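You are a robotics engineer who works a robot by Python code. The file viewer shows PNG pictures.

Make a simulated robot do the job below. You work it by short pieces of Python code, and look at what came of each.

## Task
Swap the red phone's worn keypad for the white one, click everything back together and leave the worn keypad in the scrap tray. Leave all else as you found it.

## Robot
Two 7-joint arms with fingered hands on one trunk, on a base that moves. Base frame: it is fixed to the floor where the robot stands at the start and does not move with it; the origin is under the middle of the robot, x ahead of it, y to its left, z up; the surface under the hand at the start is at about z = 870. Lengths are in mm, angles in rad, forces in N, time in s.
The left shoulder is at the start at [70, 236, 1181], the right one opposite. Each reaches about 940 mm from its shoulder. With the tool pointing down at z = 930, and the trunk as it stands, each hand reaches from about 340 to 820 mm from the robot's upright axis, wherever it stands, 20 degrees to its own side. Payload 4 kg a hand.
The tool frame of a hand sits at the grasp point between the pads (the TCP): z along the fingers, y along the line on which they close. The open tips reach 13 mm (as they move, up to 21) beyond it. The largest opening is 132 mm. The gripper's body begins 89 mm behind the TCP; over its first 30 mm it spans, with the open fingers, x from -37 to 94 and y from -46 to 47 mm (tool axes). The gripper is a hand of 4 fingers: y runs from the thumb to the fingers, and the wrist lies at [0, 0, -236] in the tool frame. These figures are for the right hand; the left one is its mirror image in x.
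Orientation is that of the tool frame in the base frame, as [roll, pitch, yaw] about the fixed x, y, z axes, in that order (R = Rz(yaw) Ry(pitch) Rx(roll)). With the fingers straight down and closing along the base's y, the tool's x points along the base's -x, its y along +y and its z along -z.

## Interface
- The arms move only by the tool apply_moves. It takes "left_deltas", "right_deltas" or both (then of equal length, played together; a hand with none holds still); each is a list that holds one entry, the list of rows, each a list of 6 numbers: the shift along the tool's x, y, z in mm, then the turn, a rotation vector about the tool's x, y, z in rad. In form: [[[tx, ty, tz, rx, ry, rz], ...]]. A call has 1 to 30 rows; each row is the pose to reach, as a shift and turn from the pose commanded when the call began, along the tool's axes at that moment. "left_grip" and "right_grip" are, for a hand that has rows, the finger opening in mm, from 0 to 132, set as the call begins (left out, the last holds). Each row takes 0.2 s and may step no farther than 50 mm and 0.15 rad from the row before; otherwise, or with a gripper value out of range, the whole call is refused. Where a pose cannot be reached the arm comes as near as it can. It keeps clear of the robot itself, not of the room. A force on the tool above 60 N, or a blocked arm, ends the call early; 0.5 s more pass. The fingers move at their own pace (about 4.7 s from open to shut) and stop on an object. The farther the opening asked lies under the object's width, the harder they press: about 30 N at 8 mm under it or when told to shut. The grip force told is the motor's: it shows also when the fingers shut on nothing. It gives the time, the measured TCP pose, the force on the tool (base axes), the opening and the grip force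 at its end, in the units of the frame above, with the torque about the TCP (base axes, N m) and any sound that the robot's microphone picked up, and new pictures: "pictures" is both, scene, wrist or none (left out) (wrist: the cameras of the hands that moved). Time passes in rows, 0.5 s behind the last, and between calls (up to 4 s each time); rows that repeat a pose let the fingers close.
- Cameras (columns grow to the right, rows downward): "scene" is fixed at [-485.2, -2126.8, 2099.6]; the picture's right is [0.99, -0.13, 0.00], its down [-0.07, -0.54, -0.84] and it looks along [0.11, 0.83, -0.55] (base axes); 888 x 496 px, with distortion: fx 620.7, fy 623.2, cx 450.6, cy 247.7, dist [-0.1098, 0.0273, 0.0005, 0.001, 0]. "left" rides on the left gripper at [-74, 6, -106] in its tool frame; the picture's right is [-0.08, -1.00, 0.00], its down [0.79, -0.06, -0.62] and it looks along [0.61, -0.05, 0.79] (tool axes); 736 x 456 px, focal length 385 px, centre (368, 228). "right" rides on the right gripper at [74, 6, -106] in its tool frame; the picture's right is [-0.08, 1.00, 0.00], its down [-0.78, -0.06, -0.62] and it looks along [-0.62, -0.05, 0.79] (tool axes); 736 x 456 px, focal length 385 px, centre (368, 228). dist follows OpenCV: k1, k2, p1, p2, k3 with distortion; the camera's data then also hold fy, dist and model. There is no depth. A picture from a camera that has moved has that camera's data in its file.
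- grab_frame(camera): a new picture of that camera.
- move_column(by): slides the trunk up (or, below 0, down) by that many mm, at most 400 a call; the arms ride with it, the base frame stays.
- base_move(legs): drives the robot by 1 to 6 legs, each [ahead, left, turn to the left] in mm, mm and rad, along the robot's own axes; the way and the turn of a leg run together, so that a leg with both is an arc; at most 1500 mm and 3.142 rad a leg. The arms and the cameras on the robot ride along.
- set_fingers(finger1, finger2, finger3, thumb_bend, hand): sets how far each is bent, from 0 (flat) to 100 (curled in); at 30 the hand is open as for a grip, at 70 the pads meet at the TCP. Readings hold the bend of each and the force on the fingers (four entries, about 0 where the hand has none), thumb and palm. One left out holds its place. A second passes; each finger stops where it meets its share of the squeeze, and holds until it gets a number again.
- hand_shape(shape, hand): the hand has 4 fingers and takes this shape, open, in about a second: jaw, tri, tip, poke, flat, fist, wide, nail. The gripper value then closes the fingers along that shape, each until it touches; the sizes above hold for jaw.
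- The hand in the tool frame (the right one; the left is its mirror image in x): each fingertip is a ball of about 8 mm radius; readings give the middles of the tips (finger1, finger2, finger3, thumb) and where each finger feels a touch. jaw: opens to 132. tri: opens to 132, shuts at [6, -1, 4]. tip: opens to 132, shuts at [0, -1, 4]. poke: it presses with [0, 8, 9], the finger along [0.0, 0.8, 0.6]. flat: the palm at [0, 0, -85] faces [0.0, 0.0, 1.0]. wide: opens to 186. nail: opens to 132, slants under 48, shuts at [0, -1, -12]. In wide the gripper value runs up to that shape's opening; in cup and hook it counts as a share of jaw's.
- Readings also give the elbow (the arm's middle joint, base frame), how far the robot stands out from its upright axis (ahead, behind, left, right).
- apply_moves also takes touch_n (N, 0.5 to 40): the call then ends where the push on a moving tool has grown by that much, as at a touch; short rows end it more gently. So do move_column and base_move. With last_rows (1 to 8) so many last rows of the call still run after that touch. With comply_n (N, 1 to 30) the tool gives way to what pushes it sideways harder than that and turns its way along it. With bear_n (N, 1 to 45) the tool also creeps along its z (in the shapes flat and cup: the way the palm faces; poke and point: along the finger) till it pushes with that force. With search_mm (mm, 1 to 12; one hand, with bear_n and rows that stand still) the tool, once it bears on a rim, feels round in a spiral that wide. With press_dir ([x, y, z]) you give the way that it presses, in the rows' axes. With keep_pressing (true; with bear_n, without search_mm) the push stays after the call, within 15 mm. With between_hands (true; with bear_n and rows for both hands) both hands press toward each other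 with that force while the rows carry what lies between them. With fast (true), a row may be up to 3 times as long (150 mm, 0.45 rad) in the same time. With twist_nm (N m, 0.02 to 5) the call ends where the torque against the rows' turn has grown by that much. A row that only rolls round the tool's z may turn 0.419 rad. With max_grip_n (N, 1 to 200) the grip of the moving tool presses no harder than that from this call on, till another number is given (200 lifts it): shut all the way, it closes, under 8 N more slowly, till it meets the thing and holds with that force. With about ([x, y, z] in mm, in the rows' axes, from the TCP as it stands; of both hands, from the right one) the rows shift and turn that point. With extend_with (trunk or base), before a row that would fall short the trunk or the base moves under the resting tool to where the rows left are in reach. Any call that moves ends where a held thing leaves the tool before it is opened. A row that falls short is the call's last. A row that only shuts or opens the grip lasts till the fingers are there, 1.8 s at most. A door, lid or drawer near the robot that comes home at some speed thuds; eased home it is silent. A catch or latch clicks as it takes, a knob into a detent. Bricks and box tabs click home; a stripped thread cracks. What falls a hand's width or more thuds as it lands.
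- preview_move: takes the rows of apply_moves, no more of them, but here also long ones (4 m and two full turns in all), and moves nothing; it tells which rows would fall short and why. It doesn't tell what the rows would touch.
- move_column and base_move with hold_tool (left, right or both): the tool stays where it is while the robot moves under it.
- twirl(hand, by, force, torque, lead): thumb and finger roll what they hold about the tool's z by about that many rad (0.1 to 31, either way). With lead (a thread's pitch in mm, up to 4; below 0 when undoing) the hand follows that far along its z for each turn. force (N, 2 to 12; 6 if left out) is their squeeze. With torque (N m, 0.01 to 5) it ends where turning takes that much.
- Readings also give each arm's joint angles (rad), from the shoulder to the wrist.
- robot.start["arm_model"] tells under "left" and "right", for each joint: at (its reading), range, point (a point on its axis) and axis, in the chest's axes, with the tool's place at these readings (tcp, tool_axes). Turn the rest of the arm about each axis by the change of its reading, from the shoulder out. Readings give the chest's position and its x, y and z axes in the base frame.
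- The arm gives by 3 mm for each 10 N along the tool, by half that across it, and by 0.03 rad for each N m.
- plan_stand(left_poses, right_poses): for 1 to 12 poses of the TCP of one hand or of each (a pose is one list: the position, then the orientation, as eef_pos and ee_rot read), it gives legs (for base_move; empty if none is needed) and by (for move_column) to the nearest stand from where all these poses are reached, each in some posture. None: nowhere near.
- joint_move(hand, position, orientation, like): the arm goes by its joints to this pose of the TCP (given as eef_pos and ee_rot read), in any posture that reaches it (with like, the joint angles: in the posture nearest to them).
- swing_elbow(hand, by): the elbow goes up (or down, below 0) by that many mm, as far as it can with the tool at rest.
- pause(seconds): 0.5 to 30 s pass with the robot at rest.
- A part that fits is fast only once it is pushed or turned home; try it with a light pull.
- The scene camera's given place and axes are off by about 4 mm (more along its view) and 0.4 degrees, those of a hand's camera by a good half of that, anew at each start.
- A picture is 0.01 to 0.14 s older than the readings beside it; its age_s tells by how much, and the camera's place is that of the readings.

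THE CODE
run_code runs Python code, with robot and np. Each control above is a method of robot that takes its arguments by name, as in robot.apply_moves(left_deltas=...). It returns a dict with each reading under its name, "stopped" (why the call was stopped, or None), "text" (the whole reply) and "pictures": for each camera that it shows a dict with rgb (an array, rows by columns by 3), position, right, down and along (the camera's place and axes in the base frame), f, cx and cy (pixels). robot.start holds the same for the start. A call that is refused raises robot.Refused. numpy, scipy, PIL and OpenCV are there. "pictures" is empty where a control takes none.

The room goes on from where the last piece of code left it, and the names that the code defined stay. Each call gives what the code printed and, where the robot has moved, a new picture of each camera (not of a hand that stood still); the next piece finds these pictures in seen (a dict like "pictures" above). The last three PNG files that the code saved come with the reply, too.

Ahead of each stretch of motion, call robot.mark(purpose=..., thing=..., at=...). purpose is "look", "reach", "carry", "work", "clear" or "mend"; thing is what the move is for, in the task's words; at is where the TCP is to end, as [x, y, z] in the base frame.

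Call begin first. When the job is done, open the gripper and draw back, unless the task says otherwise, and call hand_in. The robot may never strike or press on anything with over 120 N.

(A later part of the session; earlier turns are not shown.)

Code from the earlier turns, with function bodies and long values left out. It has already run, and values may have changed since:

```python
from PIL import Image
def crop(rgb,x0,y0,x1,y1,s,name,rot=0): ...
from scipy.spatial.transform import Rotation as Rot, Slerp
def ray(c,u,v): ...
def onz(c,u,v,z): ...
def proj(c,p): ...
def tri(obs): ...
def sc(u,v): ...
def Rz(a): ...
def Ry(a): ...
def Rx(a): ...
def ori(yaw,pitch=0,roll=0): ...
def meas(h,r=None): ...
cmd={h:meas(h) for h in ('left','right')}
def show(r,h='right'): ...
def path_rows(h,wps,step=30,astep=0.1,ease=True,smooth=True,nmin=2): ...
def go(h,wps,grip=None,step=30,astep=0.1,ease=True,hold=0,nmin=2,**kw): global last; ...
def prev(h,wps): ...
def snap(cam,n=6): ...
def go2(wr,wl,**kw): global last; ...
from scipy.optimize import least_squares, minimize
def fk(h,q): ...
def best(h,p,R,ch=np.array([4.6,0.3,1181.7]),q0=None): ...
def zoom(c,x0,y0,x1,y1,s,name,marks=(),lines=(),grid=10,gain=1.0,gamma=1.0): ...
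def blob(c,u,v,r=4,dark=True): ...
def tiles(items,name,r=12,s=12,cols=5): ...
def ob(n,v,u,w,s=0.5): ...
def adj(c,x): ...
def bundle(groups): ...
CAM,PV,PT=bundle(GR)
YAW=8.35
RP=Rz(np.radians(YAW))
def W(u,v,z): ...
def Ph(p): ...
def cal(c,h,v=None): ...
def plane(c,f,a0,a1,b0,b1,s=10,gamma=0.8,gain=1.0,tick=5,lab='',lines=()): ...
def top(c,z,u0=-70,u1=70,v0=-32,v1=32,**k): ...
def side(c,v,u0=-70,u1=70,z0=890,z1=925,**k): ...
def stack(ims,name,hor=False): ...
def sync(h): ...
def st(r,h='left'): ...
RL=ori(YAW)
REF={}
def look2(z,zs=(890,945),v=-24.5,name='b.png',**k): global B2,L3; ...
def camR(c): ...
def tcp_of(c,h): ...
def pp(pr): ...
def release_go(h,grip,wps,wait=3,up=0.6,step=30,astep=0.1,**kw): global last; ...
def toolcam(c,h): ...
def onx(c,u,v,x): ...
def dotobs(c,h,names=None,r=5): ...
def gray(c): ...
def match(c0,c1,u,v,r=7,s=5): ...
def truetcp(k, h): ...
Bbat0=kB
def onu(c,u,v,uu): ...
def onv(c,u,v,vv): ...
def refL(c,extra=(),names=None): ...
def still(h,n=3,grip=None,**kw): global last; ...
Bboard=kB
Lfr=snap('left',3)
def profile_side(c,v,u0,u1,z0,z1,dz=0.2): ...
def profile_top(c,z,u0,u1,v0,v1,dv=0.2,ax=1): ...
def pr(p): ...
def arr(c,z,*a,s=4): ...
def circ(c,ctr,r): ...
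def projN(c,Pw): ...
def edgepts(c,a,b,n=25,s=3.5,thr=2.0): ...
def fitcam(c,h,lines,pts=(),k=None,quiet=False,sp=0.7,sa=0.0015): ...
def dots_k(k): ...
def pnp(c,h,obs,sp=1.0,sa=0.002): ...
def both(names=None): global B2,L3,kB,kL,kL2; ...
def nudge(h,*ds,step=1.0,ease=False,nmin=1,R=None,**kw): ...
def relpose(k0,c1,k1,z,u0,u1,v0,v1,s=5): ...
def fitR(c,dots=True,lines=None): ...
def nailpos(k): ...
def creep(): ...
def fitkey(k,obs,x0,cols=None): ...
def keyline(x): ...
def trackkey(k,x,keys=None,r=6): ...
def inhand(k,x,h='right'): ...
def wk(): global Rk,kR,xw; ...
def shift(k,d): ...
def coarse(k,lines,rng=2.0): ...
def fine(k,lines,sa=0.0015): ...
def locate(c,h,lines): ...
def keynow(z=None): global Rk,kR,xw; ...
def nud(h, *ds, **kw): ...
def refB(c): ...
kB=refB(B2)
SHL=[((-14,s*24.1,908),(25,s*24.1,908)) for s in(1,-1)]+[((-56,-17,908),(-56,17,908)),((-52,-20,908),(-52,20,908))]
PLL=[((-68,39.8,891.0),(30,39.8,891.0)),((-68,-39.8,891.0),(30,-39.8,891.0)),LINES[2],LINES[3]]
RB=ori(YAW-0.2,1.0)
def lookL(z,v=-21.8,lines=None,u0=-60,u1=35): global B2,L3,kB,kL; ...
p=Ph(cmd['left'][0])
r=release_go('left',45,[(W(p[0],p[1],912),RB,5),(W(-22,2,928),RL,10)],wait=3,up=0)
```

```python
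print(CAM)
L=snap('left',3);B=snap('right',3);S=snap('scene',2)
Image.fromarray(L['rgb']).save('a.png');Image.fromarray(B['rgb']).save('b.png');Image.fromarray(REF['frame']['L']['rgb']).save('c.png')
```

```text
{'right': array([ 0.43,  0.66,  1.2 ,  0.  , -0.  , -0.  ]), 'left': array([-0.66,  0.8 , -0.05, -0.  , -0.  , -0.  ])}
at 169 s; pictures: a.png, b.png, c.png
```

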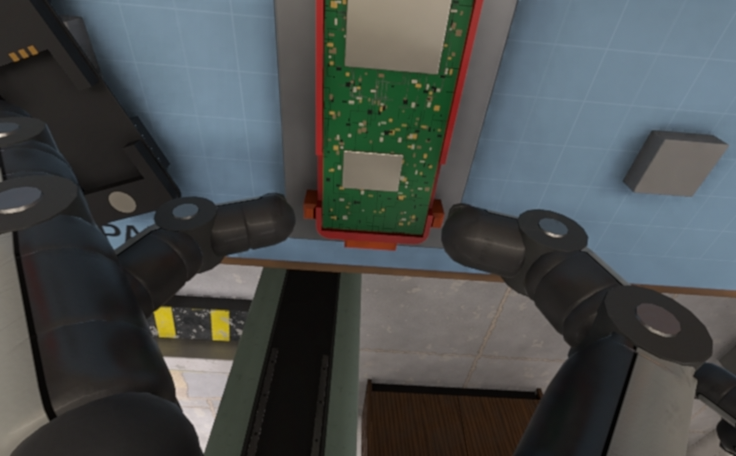

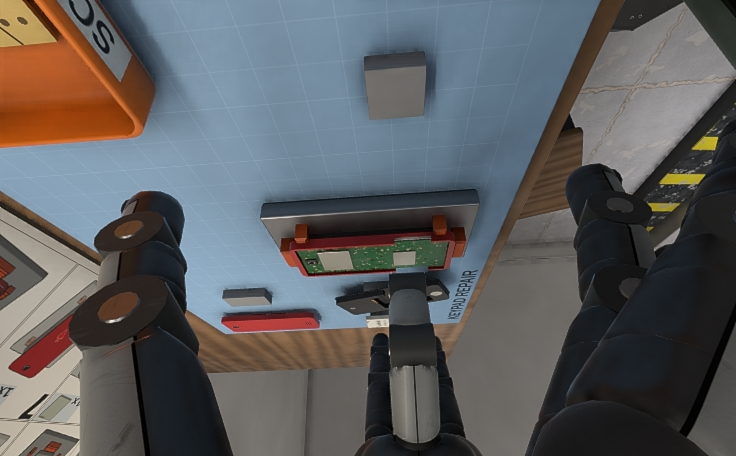

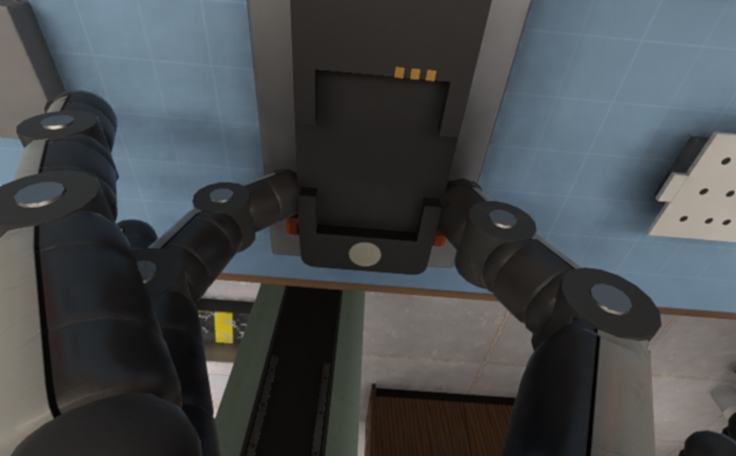

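```python
for n in REF:
    print(n); st(REF[n]['r'])
kB=refB(B);kL=locate(L,'left',PLL)
stack([top(kL,894.2,-75,45,85,175,s=7,gamma=0.5,tick=10),top(kB,894.2,-75,55,85,175,s=7,gamma=0.5,tick=10)],'a.png',hor=True)
Image.fromarray(Lfr['rgb']).save('b.png')
Image.fromarray(REF['cover']['L']['rgb']).save('c.png')
```

```text
cover
t 13.9 stop: None | tcp(ph) [  0.75   0.29 916.9 ] rot [-0.32  0.17  0.16] | F [0.62 0.11 0.9 ] T [ 0.01 -0.   -0.02] | w 44.8 g 15.0 ff [4.1, 4.1, 4.1, 0.1, 12.3, 0.0]
   tips [[23.6, 30.3, 912.3], [0.9, 30.3, 912.4], [-22.2, 30.3, 911.7], [0.1, -30.5, 914.1]] [57.0, 57.0, 57.0, 57.0]
   + left_mean force [-0.2, -0.06, 0.04]
   + left_touch [[-22.4, 24.1, 5.1], [0.7, 24.7, 4.9], [22.8, 24.1, 4.4], [0.2, -23.9, 3.5]]
   + right_mean force [-0.04, 0.37, -0.09]
bat
t 33.6 stop: None | tcp(ph) [-11.85   0.53 904.6 ] rot [0.09 0.17 0.05] | F [-0.64 -0.92  3.3 ] T [0.03 0.01 0.03] | w 28.8 g 5.0 ff [0.1, 3.9, 0.0, 0.1, 5.0, 0.0]
   tips [[10.8, 92.1, 908.8], [-12.0, 20.6, 915.5], [-35.2, 94.1, 909.5], [-12.3, -23.8, 917.4]] [12.0, 68.0, 12.0, 50.0]
   + left_mean force [-0.1, -0.33, 2.19]
   + left_touch [None, [0.3, 16.8, -8.1], None, [-0.2, -18.2, -8.2]]
   + right_mean force [-0.05, -0.18, -0.05]
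frame
t 65.4 stop: None | tcp(ph) [-28.68  -0.54 910.4 ] rot [1.47 0.29 0.16] | F [-0.4  -2.06 -0.4 ] T [ 0.03  0.02 -0.03] | w 42.2 g 23.6 ff [0.0, 22.2, 0.0, 0.1, 23.7, 0.0]
   tips [[-6.2, 83.9, 910.8], [-29.0, 27.6, 906.2], [-51.8, 81.8, 911.0], [-29.2, -31.4, 906.4]] [21.0, 58.0, 21.0, 57.0]
   + left_mean force [-0.27, -1.57, 0.22]
   + left_touch [None, [-0.5, 23.9, 4.2], None, [-0.4, -23.7, 2.9]]
   + right_mean force [0.15, -0.1, -0.05]
board
t 93.7 stop: None | tcp(ph) [-28.71  -0.03 901.9 ] rot [0.15 0.29 0.16] | F [0.36 1.77 1.  ] T [0.   0.02 0.  ] | w 35.8 g 5.9 ff [0.0, 5.9, 0.0, 0.1, 5.3, 0.1]
   tips [[-6.1, 81.0, 900.6], [-28.7, 26.3, 912.4], [-51.2, 83.3, 901.7], [-28.6, -28.1, 914.2]] [24.0, 64.0, 20.0, 46.0]
   + left_mean force [0.1, 0.26, -0.06]
   + left_touch [None, [0.4, 21.4, -3.3], None, [-1.2, -21.7, -3.6]]
   + right_mean force [-0.16, 0.08, -0.18]
board1
t 84.4 stop: None | tcp(ph) [-29.04  -0.89 900.8 ] rot [0.03 0.34 0.05] | F [0.63 0.82 0.9 ] T [ 0.02 -0.    0.  ] | w 35.7 g 7.2 ff [0.0, 6.4, 0.1, 0.1, 6.1, 0.0]
   tips [[-6.3, 82.6, 899.3], [-28.7, 25.2, 911.5], [-52.3, 85.8, 902.0], [-29.1, -28.9, 912.3]] [20.0, 64.0, 17.0, 46.0]
   + left_mean force [0.03, -0.09, 0.62]
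   + left_touch [None, [0.4, 22.0, -3.2], None, [-1.2, -22.0, -2.5]]
   + right_mean force [-0.07, 0.2, 0.04]
key
t 116.6 stop: None | tcp(ph) [112.52 126.2  910.9 ] rot [0.03 0.29 0.16] | F [-0.44 -0.24  0.8 ] T [-0.01  0.04  0.  ] | w 35.8 g 5.6 ff [0.1, 5.7, 0.0, 0.0, 5.6, 0.1]
   tips [[134.9, 204.2, 907.7], [112.5, 152.6, 921.3], [89.5, 205.2, 907.4], [112.7, 98.2, 923.3]] [26.0, 64.0, 25.0, 46.0]
   + left_mean force [-0.04, 0.21, -0.3]
   + left_touch [None, [0.4, 21.7, -3.1], None, [-1.2, -22.0, -2.5]]
   + right_mean force [-0.05, 0.02, 0.58]
   + right_touch [None, [-0.1, 21.6, -3.4], None, [-0.1, -22.1, -3.3]]
  refB 17 0.23
  res [(26, -0.06), (27, -0.01), (28, 0.21), (25, 0.29)]
  coarse (np.float64(0.5), np.float64(-0.25), np.float64(0.0)) tcp (array([-20.41,   2.34, 929.61]), array([0.22, 0.39, 0.23])) cmd (array([-22.,   2., 928.]), array([0., 0., 0.]))
at 169 s; pictures: a.png, b.png, c.png
```

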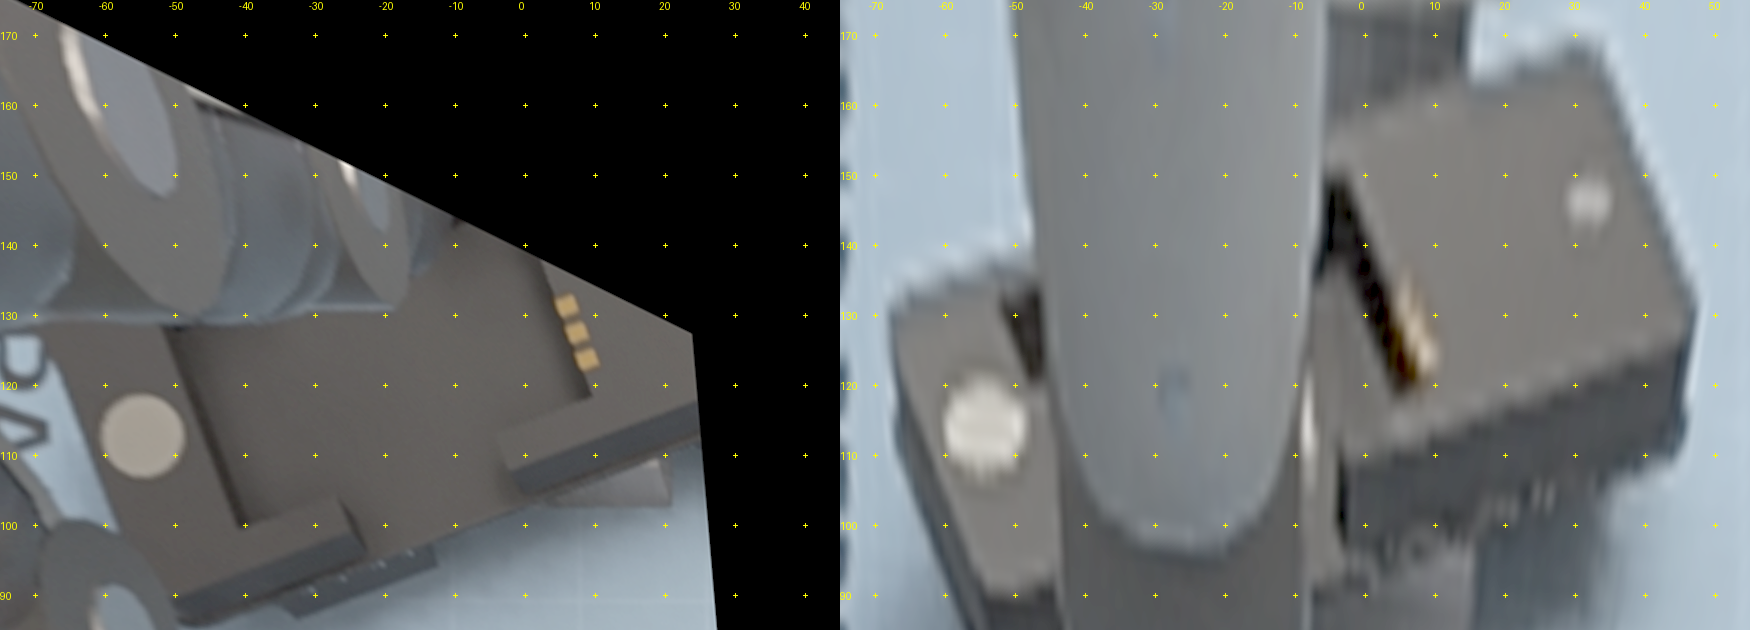

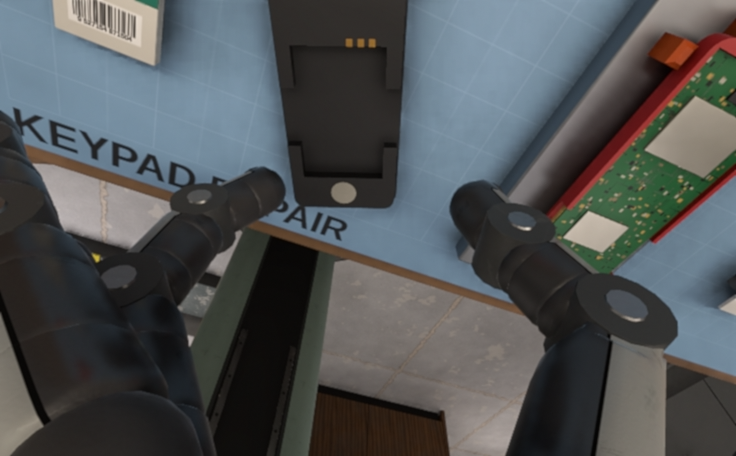

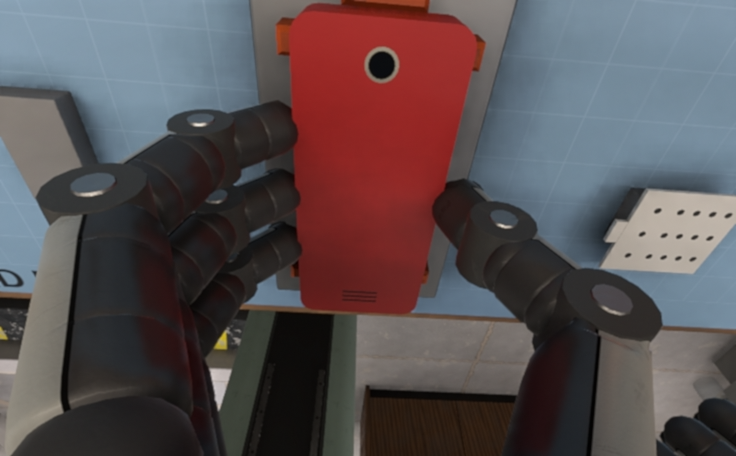

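```python
cmd['left']=(W(-21.8,1.8,930.5),RL)
RF=ori(YAW+21.4,0,1.5)
wps=[(W(-12,70,936),ori(YAW+12,0,0.8),16),(W(-4.2,131.3,930),RF,16),(W(-4.2,131.3,915),RF,6)]
print(prev('left',wps)[:300])
robot.mark(purpose='reach',thing='black frame',at=[float(x) for x in W(-4.2,131.3,896.5)])
r=robot.hand_shape(shape='jaw',hand='left');last=r;st(r)
r=go('left',wps,grip=62,max_grip_n=12,nmin=14);st(r)
L=snap('left',3);B=snap('right',3);kB=refB(B);kL=cal(L,'left');print(pp(truetcp(kL,'left')))
stack([top(kL,894.2,-80,60,80,180,s=9,gamma=0.5,tick=10)],'a.png',hor=True)
```

```text
every row is in reach
left fingertips at the last pose, as now bent (base frame): [[460.0, 226.0, 925.0], [474.0, 155.0, 925.0], [418.0, 206.0, 929.0], [505.0, 101.0, 926.0]]
t 169.7 stop: None | tcp(ph) [-21.44   2.64 930.8 ] rot [0.26 0.4  0.22] | F [-0.3   0.04 -0.4 ] T [ 0.02 -0.03  0.01] | w 130.5 g 0.0 ff [0.1, 0.0, 0.0, 0.0, 0.0, 0.0]
   tips [[1.0, 77.3, 926.0], [-22.0, 75.3, 926.3], [-44.7, 77.0, 926.0], [-20.5, -70.4, 926.7]] [29.0, 30.0, 29.0, 31.0]
t 172.8 stop: None | tcp(ph) [ -4.85 132.91 913.6 ] rot [ 1.62  0.6  21.64] | F [-0.51  0.68  0.5 ] T [-0.02 -0.06 -0.03] | w 61.3 g 0.1 ff [0.1, 0.1, 0.0, 0.1, 0.1, 0.0]
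   tips [[2.5, 176.7, 909.8], [-19.0, 168.4, 909.6], [-40.3, 160.8, 910.3], [10.0, 95.2, 908.1]] [52.0, 51.0, 51.0, 51.0]
  refB 17 0.22
(array([ -3.35, 132.32, 912.17]), array([ 1.55,  0.49, 21.53]))
at 173 s; pictures: scene, left, a.png
```

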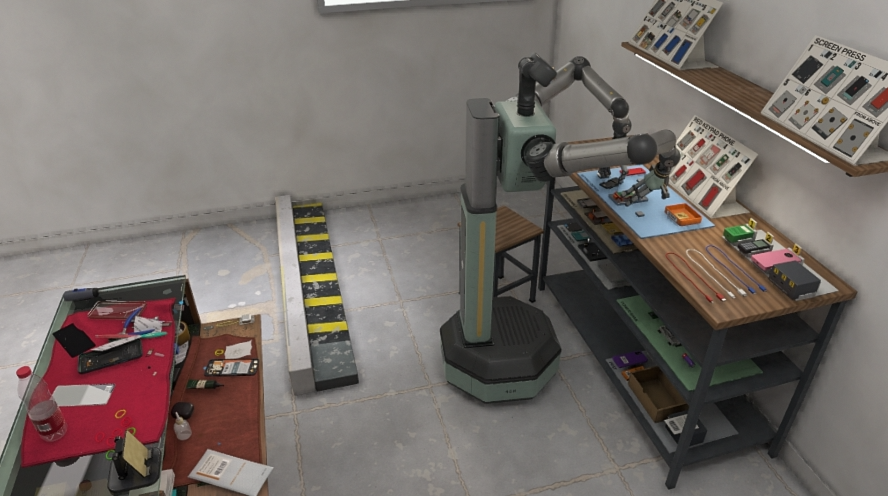

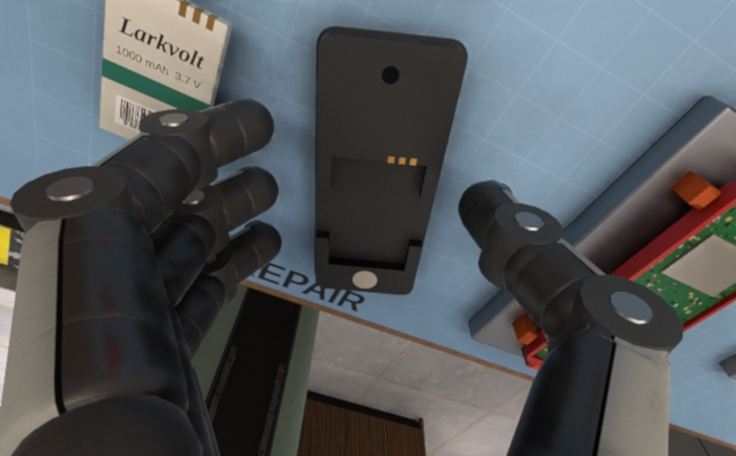

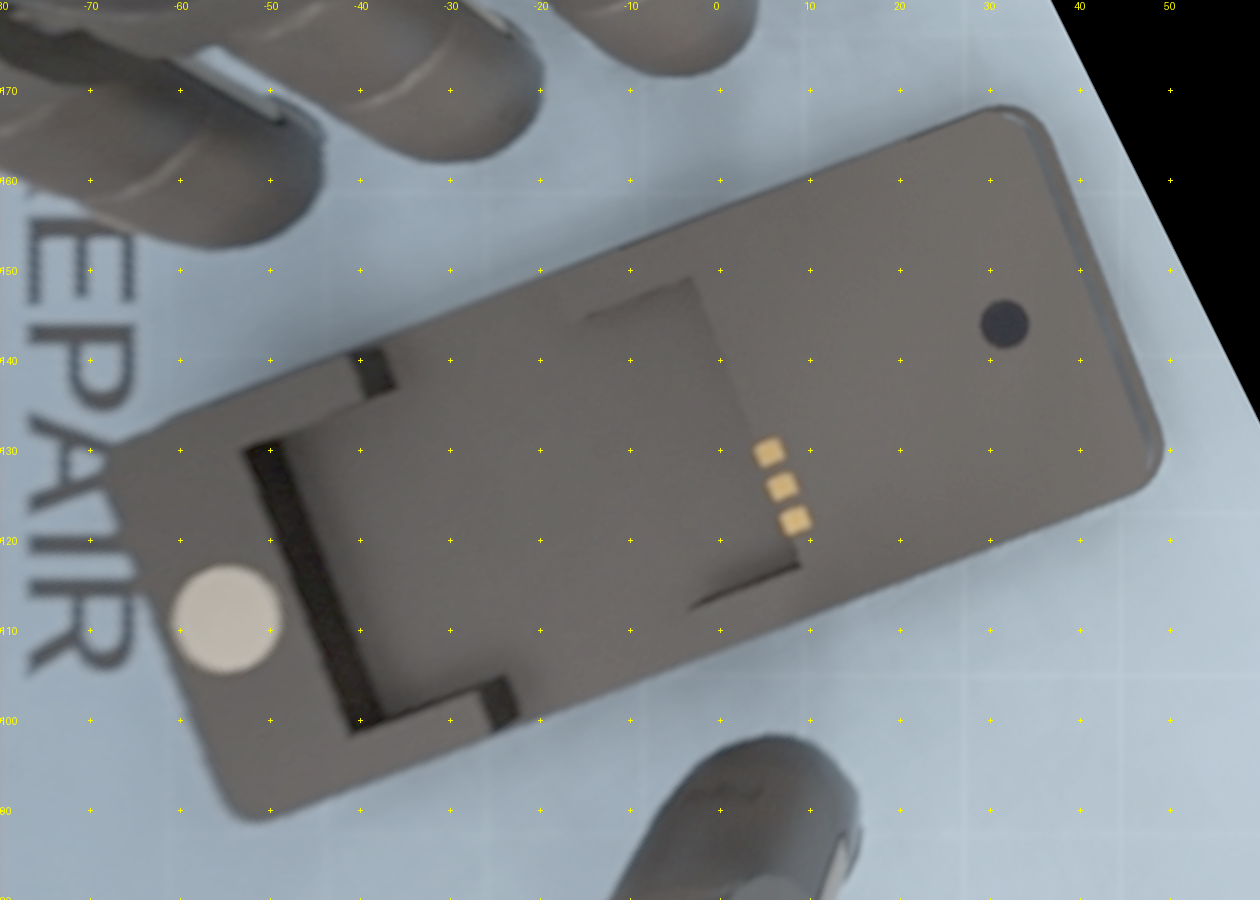

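```python
RF=ori(YAW+20.7,0,1.7)
r=nud('left',(0.64,-1.68,-8),(0,0,-8.9),step=4,R=RF,touch_n=3,grip=56);st(r)
r=still('left',4,grip=38,max_grip_n=10);st(r)
L=snap('left',3);B=snap('right',3);kB=refB(B);kL=cal(L,'left');print(pp(truetcp(kL,'left')))
stack([top(kL,894.2,-80,60,80,180,s=7,gamma=0.5,tick=10),side(kB,105,-70,70,870,925,s=7,gamma=0.6)],'a.png')
```

```text
t 174.2 stop: None | tcp(ph) [ -3.32 132.29 896.7 ] rot [ 1.6   0.71 21.07] | F [-0.4   0.06 -0.1 ] T [-0.01 -0.01  0.01] | w 54.9 g 0.2 ff [0.1, 0.0, 0.0, 0.0, 0.0, 0.0]
   tips [[5.2, 174.2, 892.5], [-16.1, 165.6, 893.1], [-37.9, 157.3, 892.7], [9.4, 98.0, 891.8]] [53.0, 53.0, 53.0, 53.0]
t 176.2 stop: None | tcp(ph) [ -3.37 131.99 896.9 ] rot [ 1.6   0.71 21.07] | F [-0.2   0.74  4.  ] T [-0.   -0.01  0.03] | w 41.8 g 10.1 ff [3.2, 3.1, 2.7, 0.0, 8.3, 0.0]
   tips [[7.4, 167.4, 892.1], [-13.8, 159.2, 892.4], [-36.3, 150.6, 892.9], [7.0, 104.0, 893.5]] [57.0, 57.0, 58.0, 57.0]
   + left_mean force [0.06, -0.02, 0.77]
   + left_touch [[-24.0, 23.6, 6.3], [-0.7, 23.2, 5.9], [23.2, 24.0, 8.4], [0.0, -22.9, 5.8]]
   + right_mean force [0.08, 0.05, -0.15]
  refB 17 0.15
(array([ -3.04, 131.63, 897.19]), array([ 1.52,  0.57, 21.01]))
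at 176 s; pictures: scene, left, a.png
```

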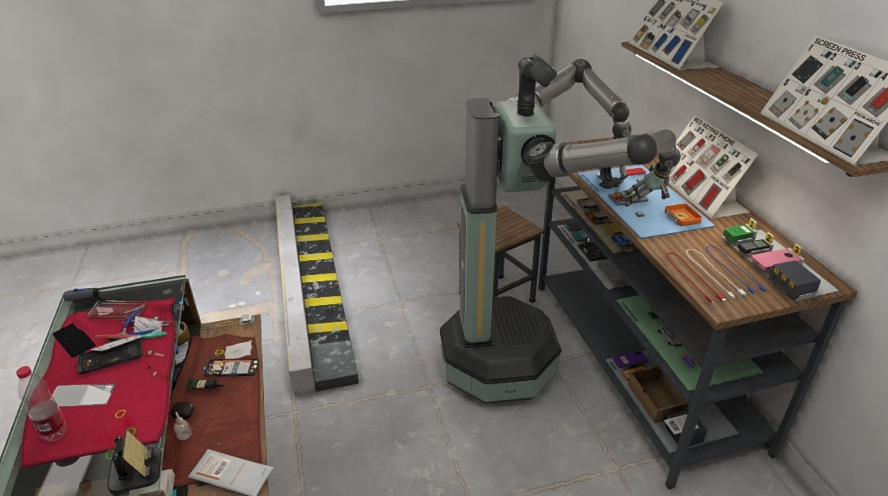

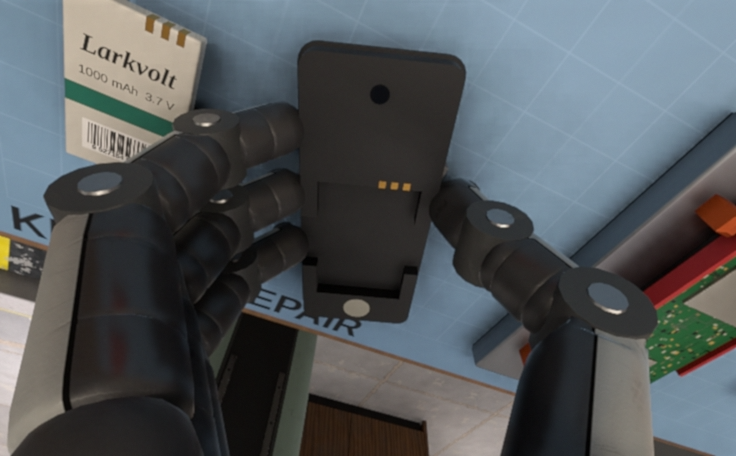

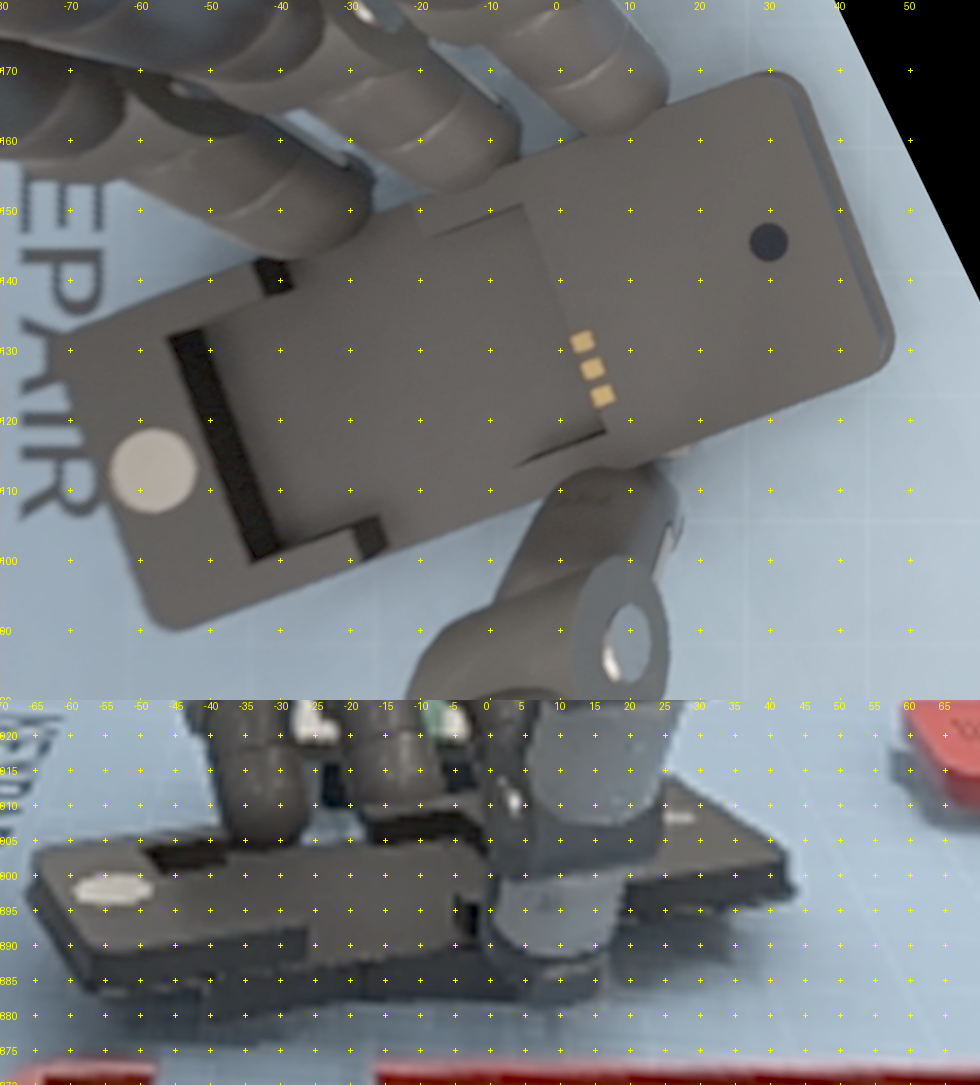

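```python
REF['frame2']=dict(L=L,B=B,pose=cmd['left'],r=r)
print(pp(cmd['left']))
RS=ori(YAW,0,1.7)
p0=Ph(cmd['left'][0])
robot.mark(purpose='carry',thing='black frame',at=[float(x) for x in W(7.5,-1.2,918.2)])
r=go('left',[(W(p0[0],p0[1],908),RF,6),(W(p0[0]+1,p0[1]-12,934),ori(YAW+17,0,1.7),14),(W(3,70,940),ori(YAW+8,0,1.7),22),(W(7.5,4,938),RS,20),(W(7.5,-1.2,933),RS,7),(W(7.5,-1.2,927),RS,4)]);st(r)
L=snap('left',3);B=snap('right',3);kB=refB(B);kL=locate(L,'left',PLL)
for p in [(380,94),(355,308)]:
    print(match(REF['frame2']['L'],L,*p,r=14))
stack([top(kL,922.5,-70,70,-45,45,s=8,gamma=0.5,tick=10),side(kB,-24.1,-70,70,890,935,s=8,gamma=0.6)],'a.png')
print(PLL,SHL)
```

```text
(array([ -3.56, 129.62, 898.1 ]), array([ 1.68,  0.31, 20.7 ]))
t 179.8 stop: None | tcp(ph) [  9.69   1.31 925.2 ] rot [1.64 0.29 0.16] | F [ 0.28 -0.14  0.6 ] T [-0.   -0.01  0.02] | w 39.9 g 8.0 ff [4.0, 3.9, 1.1, 0.0, 9.0, 0.0]
   tips [[32.4, 30.5, 920.4], [9.6, 30.6, 919.8], [-13.4, 27.4, 921.0], [9.2, -26.8, 921.3]] [58.0, 57.0, 59.0, 58.0]
   + left_touch [[-23.2, 22.2, 5.8], [0.2, 22.7, 6.7], [26.1, 25.3, 13.4], [0.5, -23.0, 4.6]]
  refB 17 0.21
  res [(20, -0.03), (22, 0.03), (14, 0.11), (15, 0.13)]
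  coarse (np.float64(-0.25), np.float64(-1.25), np.float64(-2.0)) tcp (array([  7.75,  -0.55, 923.03]), array([ 1.63,  0.32, -0.09])) cmd (array([  7.5,  -1.2, 927. ]), array([ 1.7, -0. , -0. ]))
(np.float64(380.3173394501209), np.float64(95.79040490090847), np.float32(0.992386))
(355, 308, 0)
[((-68, 39.8, 891.0), (30, 39.8, 891.0)), ((-68, -39.8, 891.0), (30, -39.8, 891.0)), ((-71.6, -38, 891.0), (-71.6, 38, 891.0)), (array([-99.96, 168.42, 877.53]), array([-100.9 , -197.86,  877.52]))] [((-14, 24.1, 908), (25, 24.1, 908)), ((-14, -24.1, 908), (25, -24.1, 908)), ((-56, -17, 908), (-56, 17, 908)), ((-52, -20, 908), (-52, 20, 908))]
at 180 s; pictures: scene, left, a.png
```

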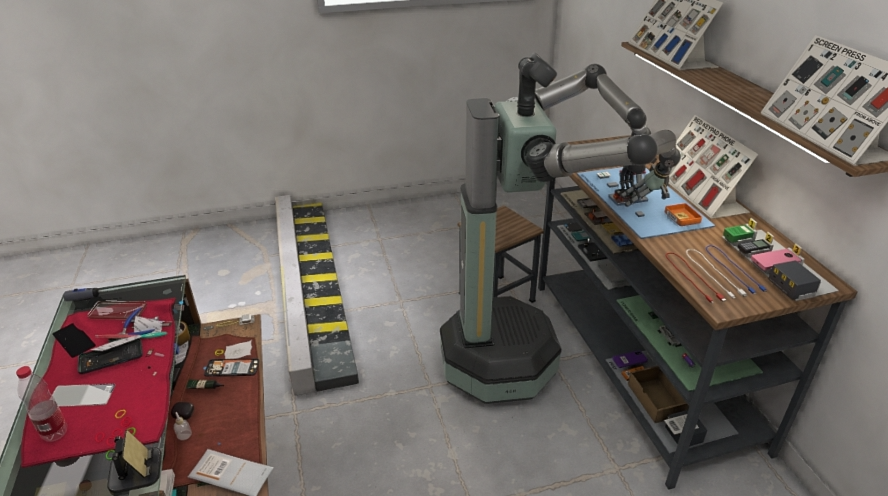

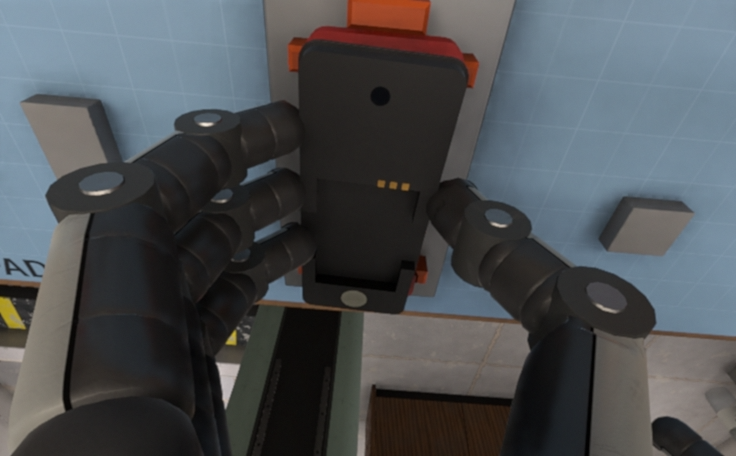

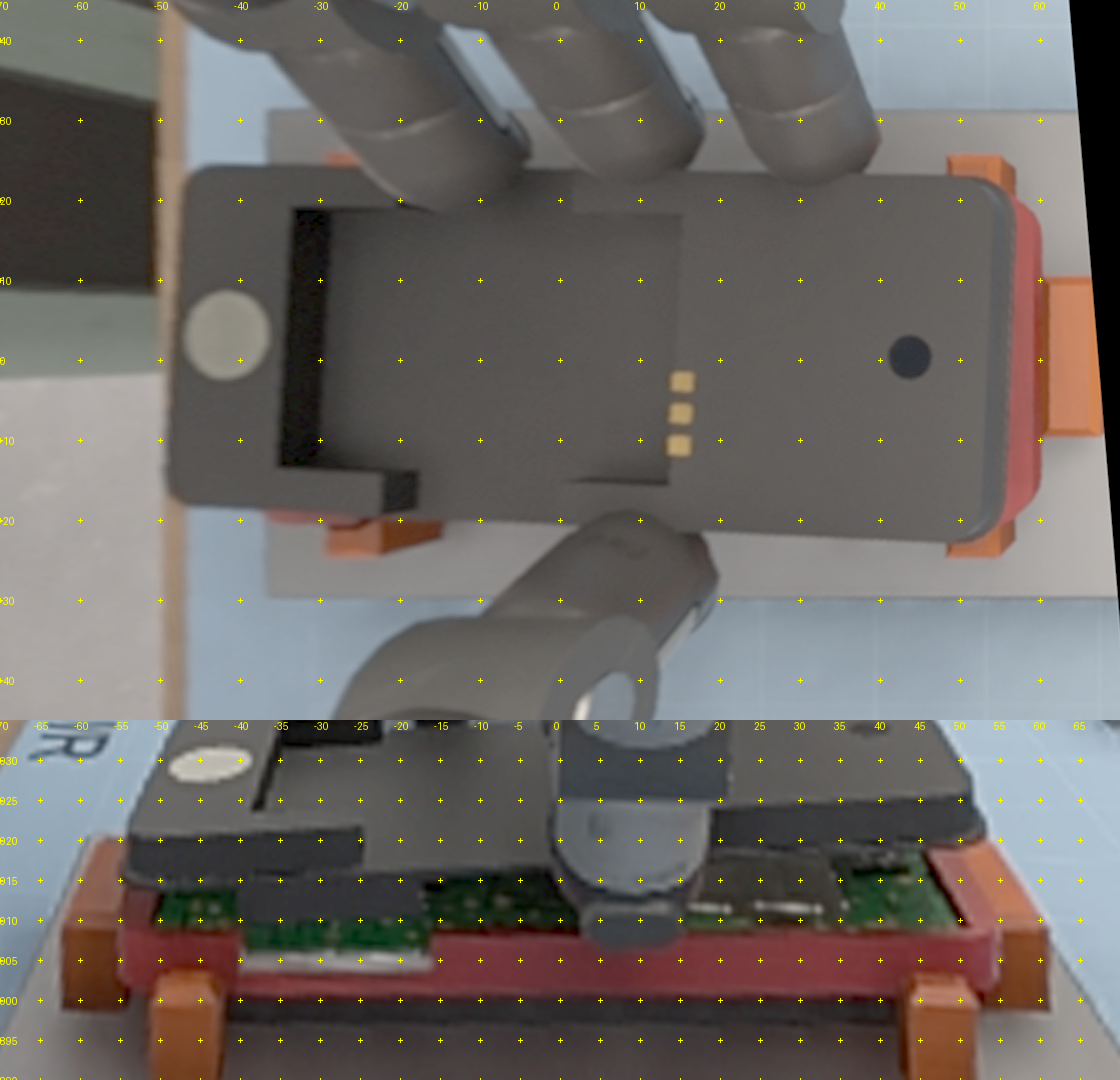

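```python
L1_=L;L=snap('left',4);B=snap('right',4);kB=refB(B);kL=locate(L,'left',PLL)
for p in [(380,95),(353,298)]:
    print(match(L1_,L,*p,r=14))
zoom(kL,280,10,500,330,4,'a.png',gamma=0.5)
zoom(kB,270,200,490,300,7,'b.png',gamma=0.6)
k0=refB(Bbat0)
zoom(k0,270,200,490,300,7,'c.png',gamma=0.6)
```

```text
refB 17 0.2
  res [(19, -0.04), (21, 0.04), (14, 0.14), (15, 0.21)]
  coarse (np.float64(-0.25), np.float64(-1.25), np.float64(-2.0)) tcp (array([  7.73,  -0.59, 923.04]), array([ 1.64,  0.33, -0.09])) cmd (array([  7.5,  -1.2, 927. ]), array([ 1.7, -0. , -0. ]))
(np.float64(379.9936168170534), np.float64(95.00185992172919), np.float32(0.9997646))
(np.float64(353.0020484824199), np.float64(297.97961191274226), np.float32(0.99995345))
  refB 17 0.16
at 180 s; pictures: a.png, b.png, c.png
```

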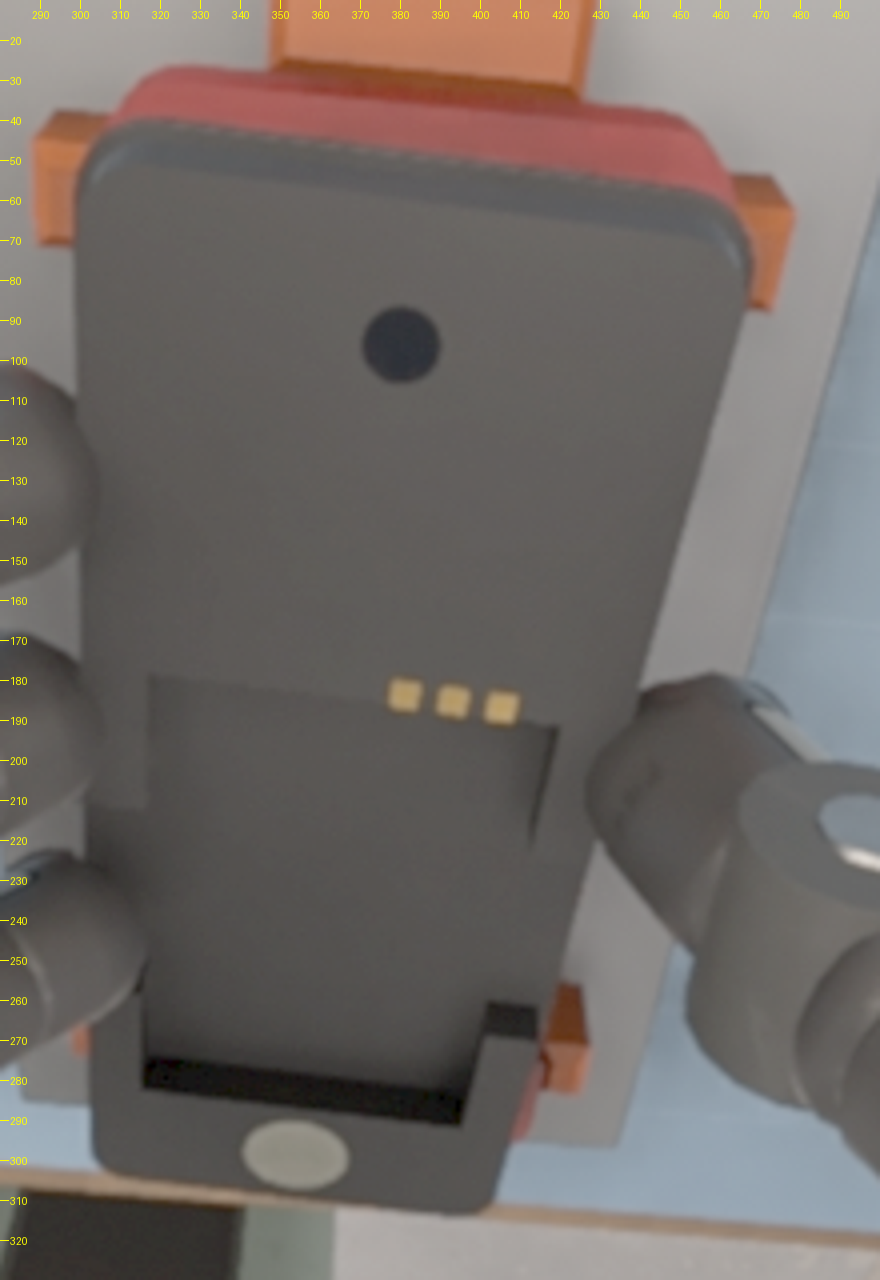

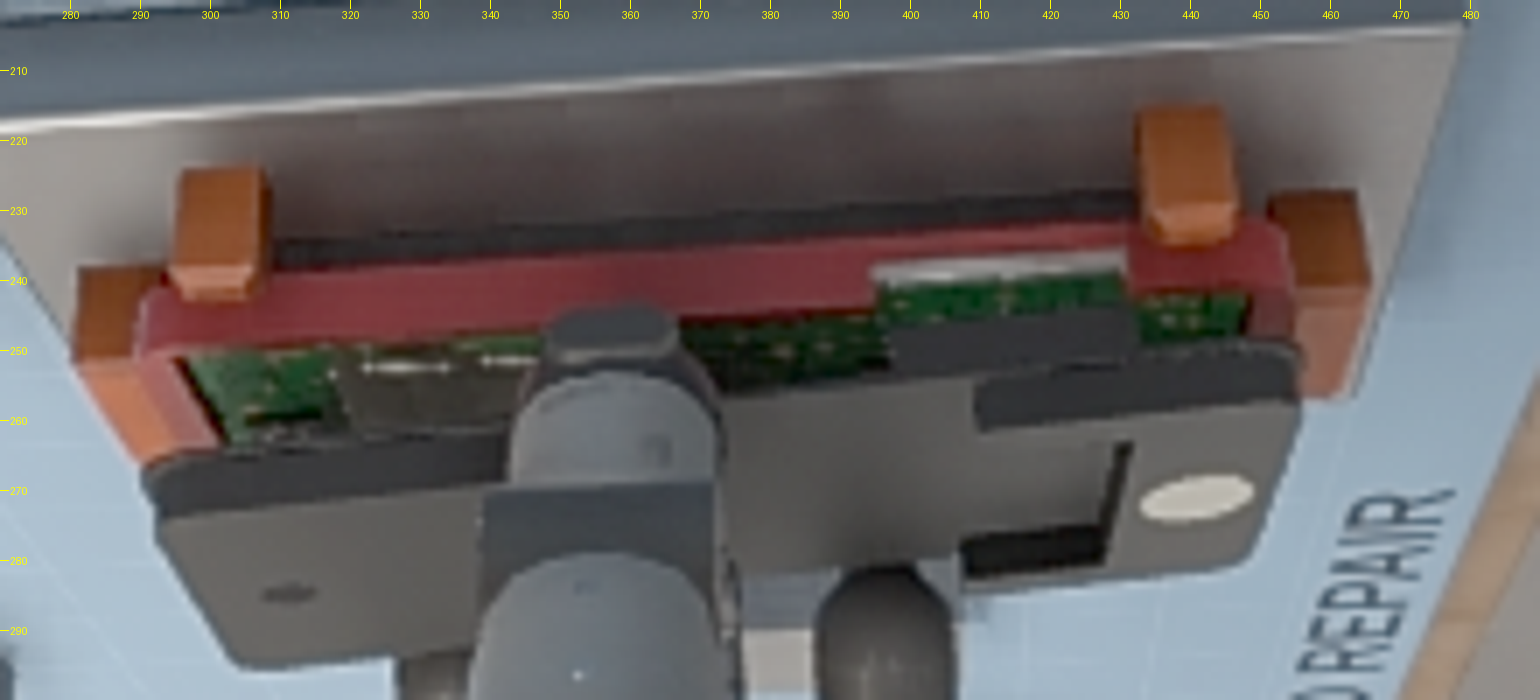

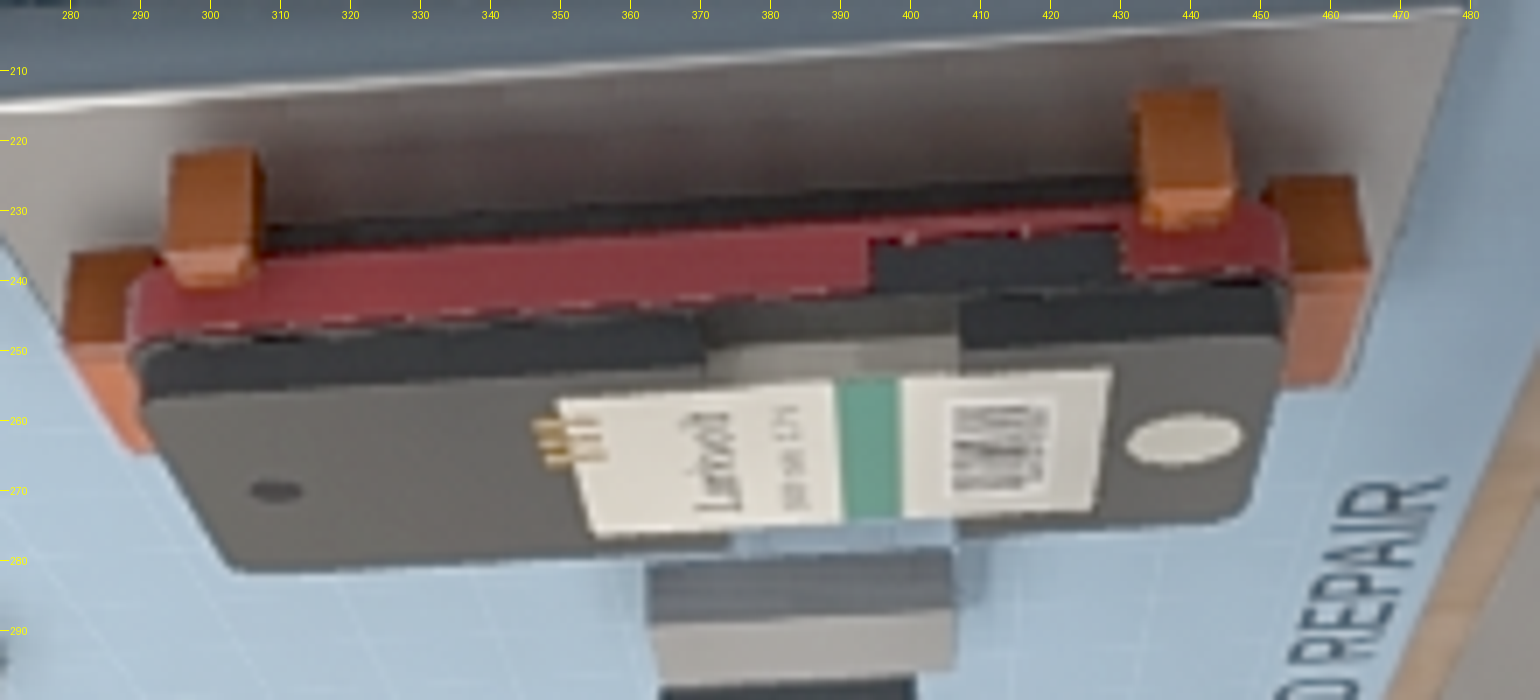

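```python
def xf(x,p,C):
    return Rot.from_rotvec(np.radians(x[3:6])).apply(np.array(p,float)-C)+C+x[:3]
def fitpart(views,x0,C,its=(2.5,1.6,1.3),verbose=True,prior=None):
    x=np.array(x0,float);C=np.array(C,float)
    for s in its:
        E=[];Pt=[];info=[]
        for k,lines,pts in views:
            for a,b in lines:
                e=edgepts(k,xf(x,a,C),xf(x,b,C),15,s,1.0)
                Ri=Rot.from_rotvec(np.radians(x[3:6])).inv()
                e=[(k,Ri.apply(Ph(p)-C-x[:3])+C,q,n) for p,q,n in e];E+=e;info.append(e)
            for p,rr,dark in pts:
                q=proj(k,W(*xf(x,p,C)));Pt.append((k,p,np.array(blob(k,q[0],q[1],rr,dark))))
        def f(x):
            r=np.array([(proj(k,W(*xf(x,p,C)))-q)@n for k,p,q,n in E])/0.5
            o=[np.sign(r)*np.sqrt(np.log1p(r**2))*0.4]+[(proj(k,W(*xf(x,p,C)))-q)/0.4 for k,p,q in Pt]
            if prior is not None: o.append((x-x0)/prior)
            return np.concatenate(o)
        x=least_squares(f,x).x
    if verbose:
        print('  edges',[(len(e),round(float(np.median([(proj(k,W(*xf(x,p,C)))-q)@n for k,p,q,n in e])),2)) if e else None for e in info])
        print('  pts',[(proj(k,W(*xf(x,p,C)))-q).round(2).tolist() for k,p,q in Pt])
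    print('  pose',x.round(2));return x
zt=914.3;CF=(0,0,911)
FB=[((22,-22.7,zt),(48,-22.7,zt)),((-49,-22.7,zt),(-27,-22.7,zt)),((40,22.7,zt),(49,22.7,zt)),((-49,22.7,zt),(-30,22.7,zt)),((54.5,-16,zt),(54.5,16,zt)),((-54.5,-16,zt),(-54.5,16,zt))]
FBp=[((-47.2,0,zt),9.5,False),((45.2,0,zt),5,True)]
FL=[((56,-16,908),(56,16,908)),((-54.5,-16,zt),(-54.5,16,zt)),((-38.6,-14,zt),(-38.6,14,zt)),((22,-24.1,909.3),(44,-24.1,909.3)),((38,24.1,909.3),(48,24.1,909.3))]
FLp=[((-47.2,0,zt),15,False),((45.2,0,zt),13,True)]
print(Ph(tri([(kL,*blob(kL,354,298,15,False)),(kB,*blob(kB,441,271,9.5,False))])[0]),Ph(tri([(kL,*blob(kL,380,96,13,True)),(kB,*blob(kB,311,284.5,5,True))])[0]))
print('seated',Ph(onz(k0,*blob(k0,439,263,9.5,False),zt)),Ph(onz(k0,*blob(k0,309,270,5,True),zt)))
x00=fitpart([(k0,FB,FBp)],np.zeros(6),CF,prior=np.array([1,0.05,1,1,1,0.05]))
x=fitpart([(kB,FB,FBp),(kL,FL,FLp)],[-1.5,1.5,8,0,-2.7,-1.6],CF)
```

```text
[-47.49   3.   918.22] [ 44.29   0.32 923.96]
seated [-46.62   0.16 914.3 ] [ 45.24   0.02 914.3 ]
  edges [(15, -0.1), (15, -0.1), (15, -0.0), (15, -0.11), (15, -0.1), (15, 0.59)]
  pts [[0.49, -0.18], [-0.28, -0.13]]
  pose [ 0.24  0.   -0.07 -0.03  0.04  0.  ]
  edges [(15, -0.13), (15, -0.16), (15, -0.08), (15, -0.09), (15, -0.47), (15, 0.27), (15, 0.12), (15, -0.47), (14, -0.46), (10, 1.28), (15, -0.81)]
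  pts [[0.82, -0.08], [-0.01, -0.06], [0.09, -0.9], [0.23, -0.12]]
  pose [-0.57  1.53  6.68 -1.73 -3.73 -1.79]
at 180 s; pictures: none, as the robot has not moved
```

```python
FB[5]=((-54.2,-16,zt),(-54.2,16,zt));FB[4]=((54.7,-16,zt),(54.7,16,zt))
FBp[0]=((-46.65,0,zt),9.5,False);FLp[0]=((-46.65,0,zt),15,False)
FL=[((56,-16,908),(56,16,908)),((-54.2,-16,zt),(-54.2,16,zt)),((-38.3,-14,zt),(-38.3,14,zt))]
x00=fitpart([(k0,FB,FBp)],np.zeros(6),CF,prior=np.array([1,0.05,1,1,1,0.05]))
x=fitpart([(kB,FB,FBp),(kL,FL,FLp)],x,CF)
def tgt(x,xt,C,h='left'):
    C=np.array(C,float);xt=np.array(xt,float)
    D=(Rot.from_rotvec(np.radians(xt[3:]))*Rot.from_rotvec(np.radians(x[3:])).inv()).as_matrix()
    p=Ph(cmd[h][0]);pm=Ph(meas(h)[0])
    pn=D@(pm-C-x[:3])+C+xt[:3]
    return W(*(p+pn-pm)),RP@D@RP.T@cmd[h][1]
w1=tgt(x,[0,x[1]*0.8,7.3,0,0,x[5]*0.8],CF);w2=tgt(x,[0,0,7.0,0,0,0],CF)
print(pp(w1),pp(w2))
r=go('left',[w1+(1.0,),w2+(1.0,)],astep=0.03,touch_n=3);st(r)
def lookF(x0):
    global L,B,kB,kL
    L=snap('left',3);B=snap('right',3);kB=refB(B);kL=locate(L,'left',PLL)
    x=fitpart([(kB,FB,FBp),(kL,FL,FLp)],x0,CF)
    stack([top(kL,908,-70,70,-35,35,s=10,gamma=0.5,tick=10),side(kB,-24.1,-70,70,890,935,s=10,gamma=0.6)],'a.png')
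    return x
x=lookF([0,0,7,0,0,0])
```

```text
edges [(15, -0.1), (15, -0.1), (15, -0.1), (15, -0.1), (15, -0.2), (15, 0.7)]
  pts [[0.06, -0.14], [0.06, -0.12]]
  pose [-0.01 -0.   -0.06 -0.02  0.03 -0.  ]
  edges [(15, -0.1), (15, -0.29), (15, -0.1), (15, -0.29), (15, -0.3), (15, 0.4), (15, -0.1), (15, -0.59), (15, -0.39)]
  pts [[0.18, 0.21], [0.09, -0.11], [0.32, -1.2], [0.03, -0.02]]
  pose [-0.64  1.53  6.74 -1.65 -3.58 -1.72]
(array([  8.58,  -1.65, 926.89]), array([3.39, 3.56, 0.29])) (array([  8.59,  -2.62, 926.59]), array([3.35, 3.6 , 1.67]))
t 181.2 stop: None | tcp(ph) [  9.06  -0.93 924.9 ] rot [3.23 4.18 1.82] | F [-0.51 -0.03  0.1 ] T [-0.03  0.01 -0.02] | w 39.8 g 8.0 ff [3.1, 3.6, 0.7, 0.1, 7.5, 0.0]
   tips [[30.5, 29.1, 919.4], [8.1, 28.1, 921.7], [-15.0, 24.5, 923.0], [9.1, -28.9, 920.2]] [57.0, 57.0, 59.0, 58.0]
   + left_touch [[-23.8, 23.1, 6.0], [-0.7, 22.9, 7.6], [26.3, 25.0, 13.4], [-0.1, -22.8, 4.5]]
  refB 17 0.22
  res [(11, 0.01), (24, -0.04), (21, 0.04), (14, 0.51)]
  coarse (np.float64(1.75), np.float64(0.75), np.float64(-2.0)) tcp (array([ 11.42,  -2.66, 921.4 ]), array([3.15, 4.18, 1.73])) cmd (array([  8.59,  -2.62, 926.59]), array([3.35, 3.6 , 1.67]))
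  edges [(15, 0.29), (15, -0.1), None, (10, 0.45), (11, 0.71), (9, 0.2), (5, -1.11), (7, -0.2), (6, -0.7)]
  pts [[-3.04, -1.59], [-2.73, -2.06], [-0.43, 1.26], [-0.77, 1.58]]
  pose [ 2.19 -0.83  5.93 -3.38  0.52  0.26]
at 181 s; pictures: scene, left, a.png
```

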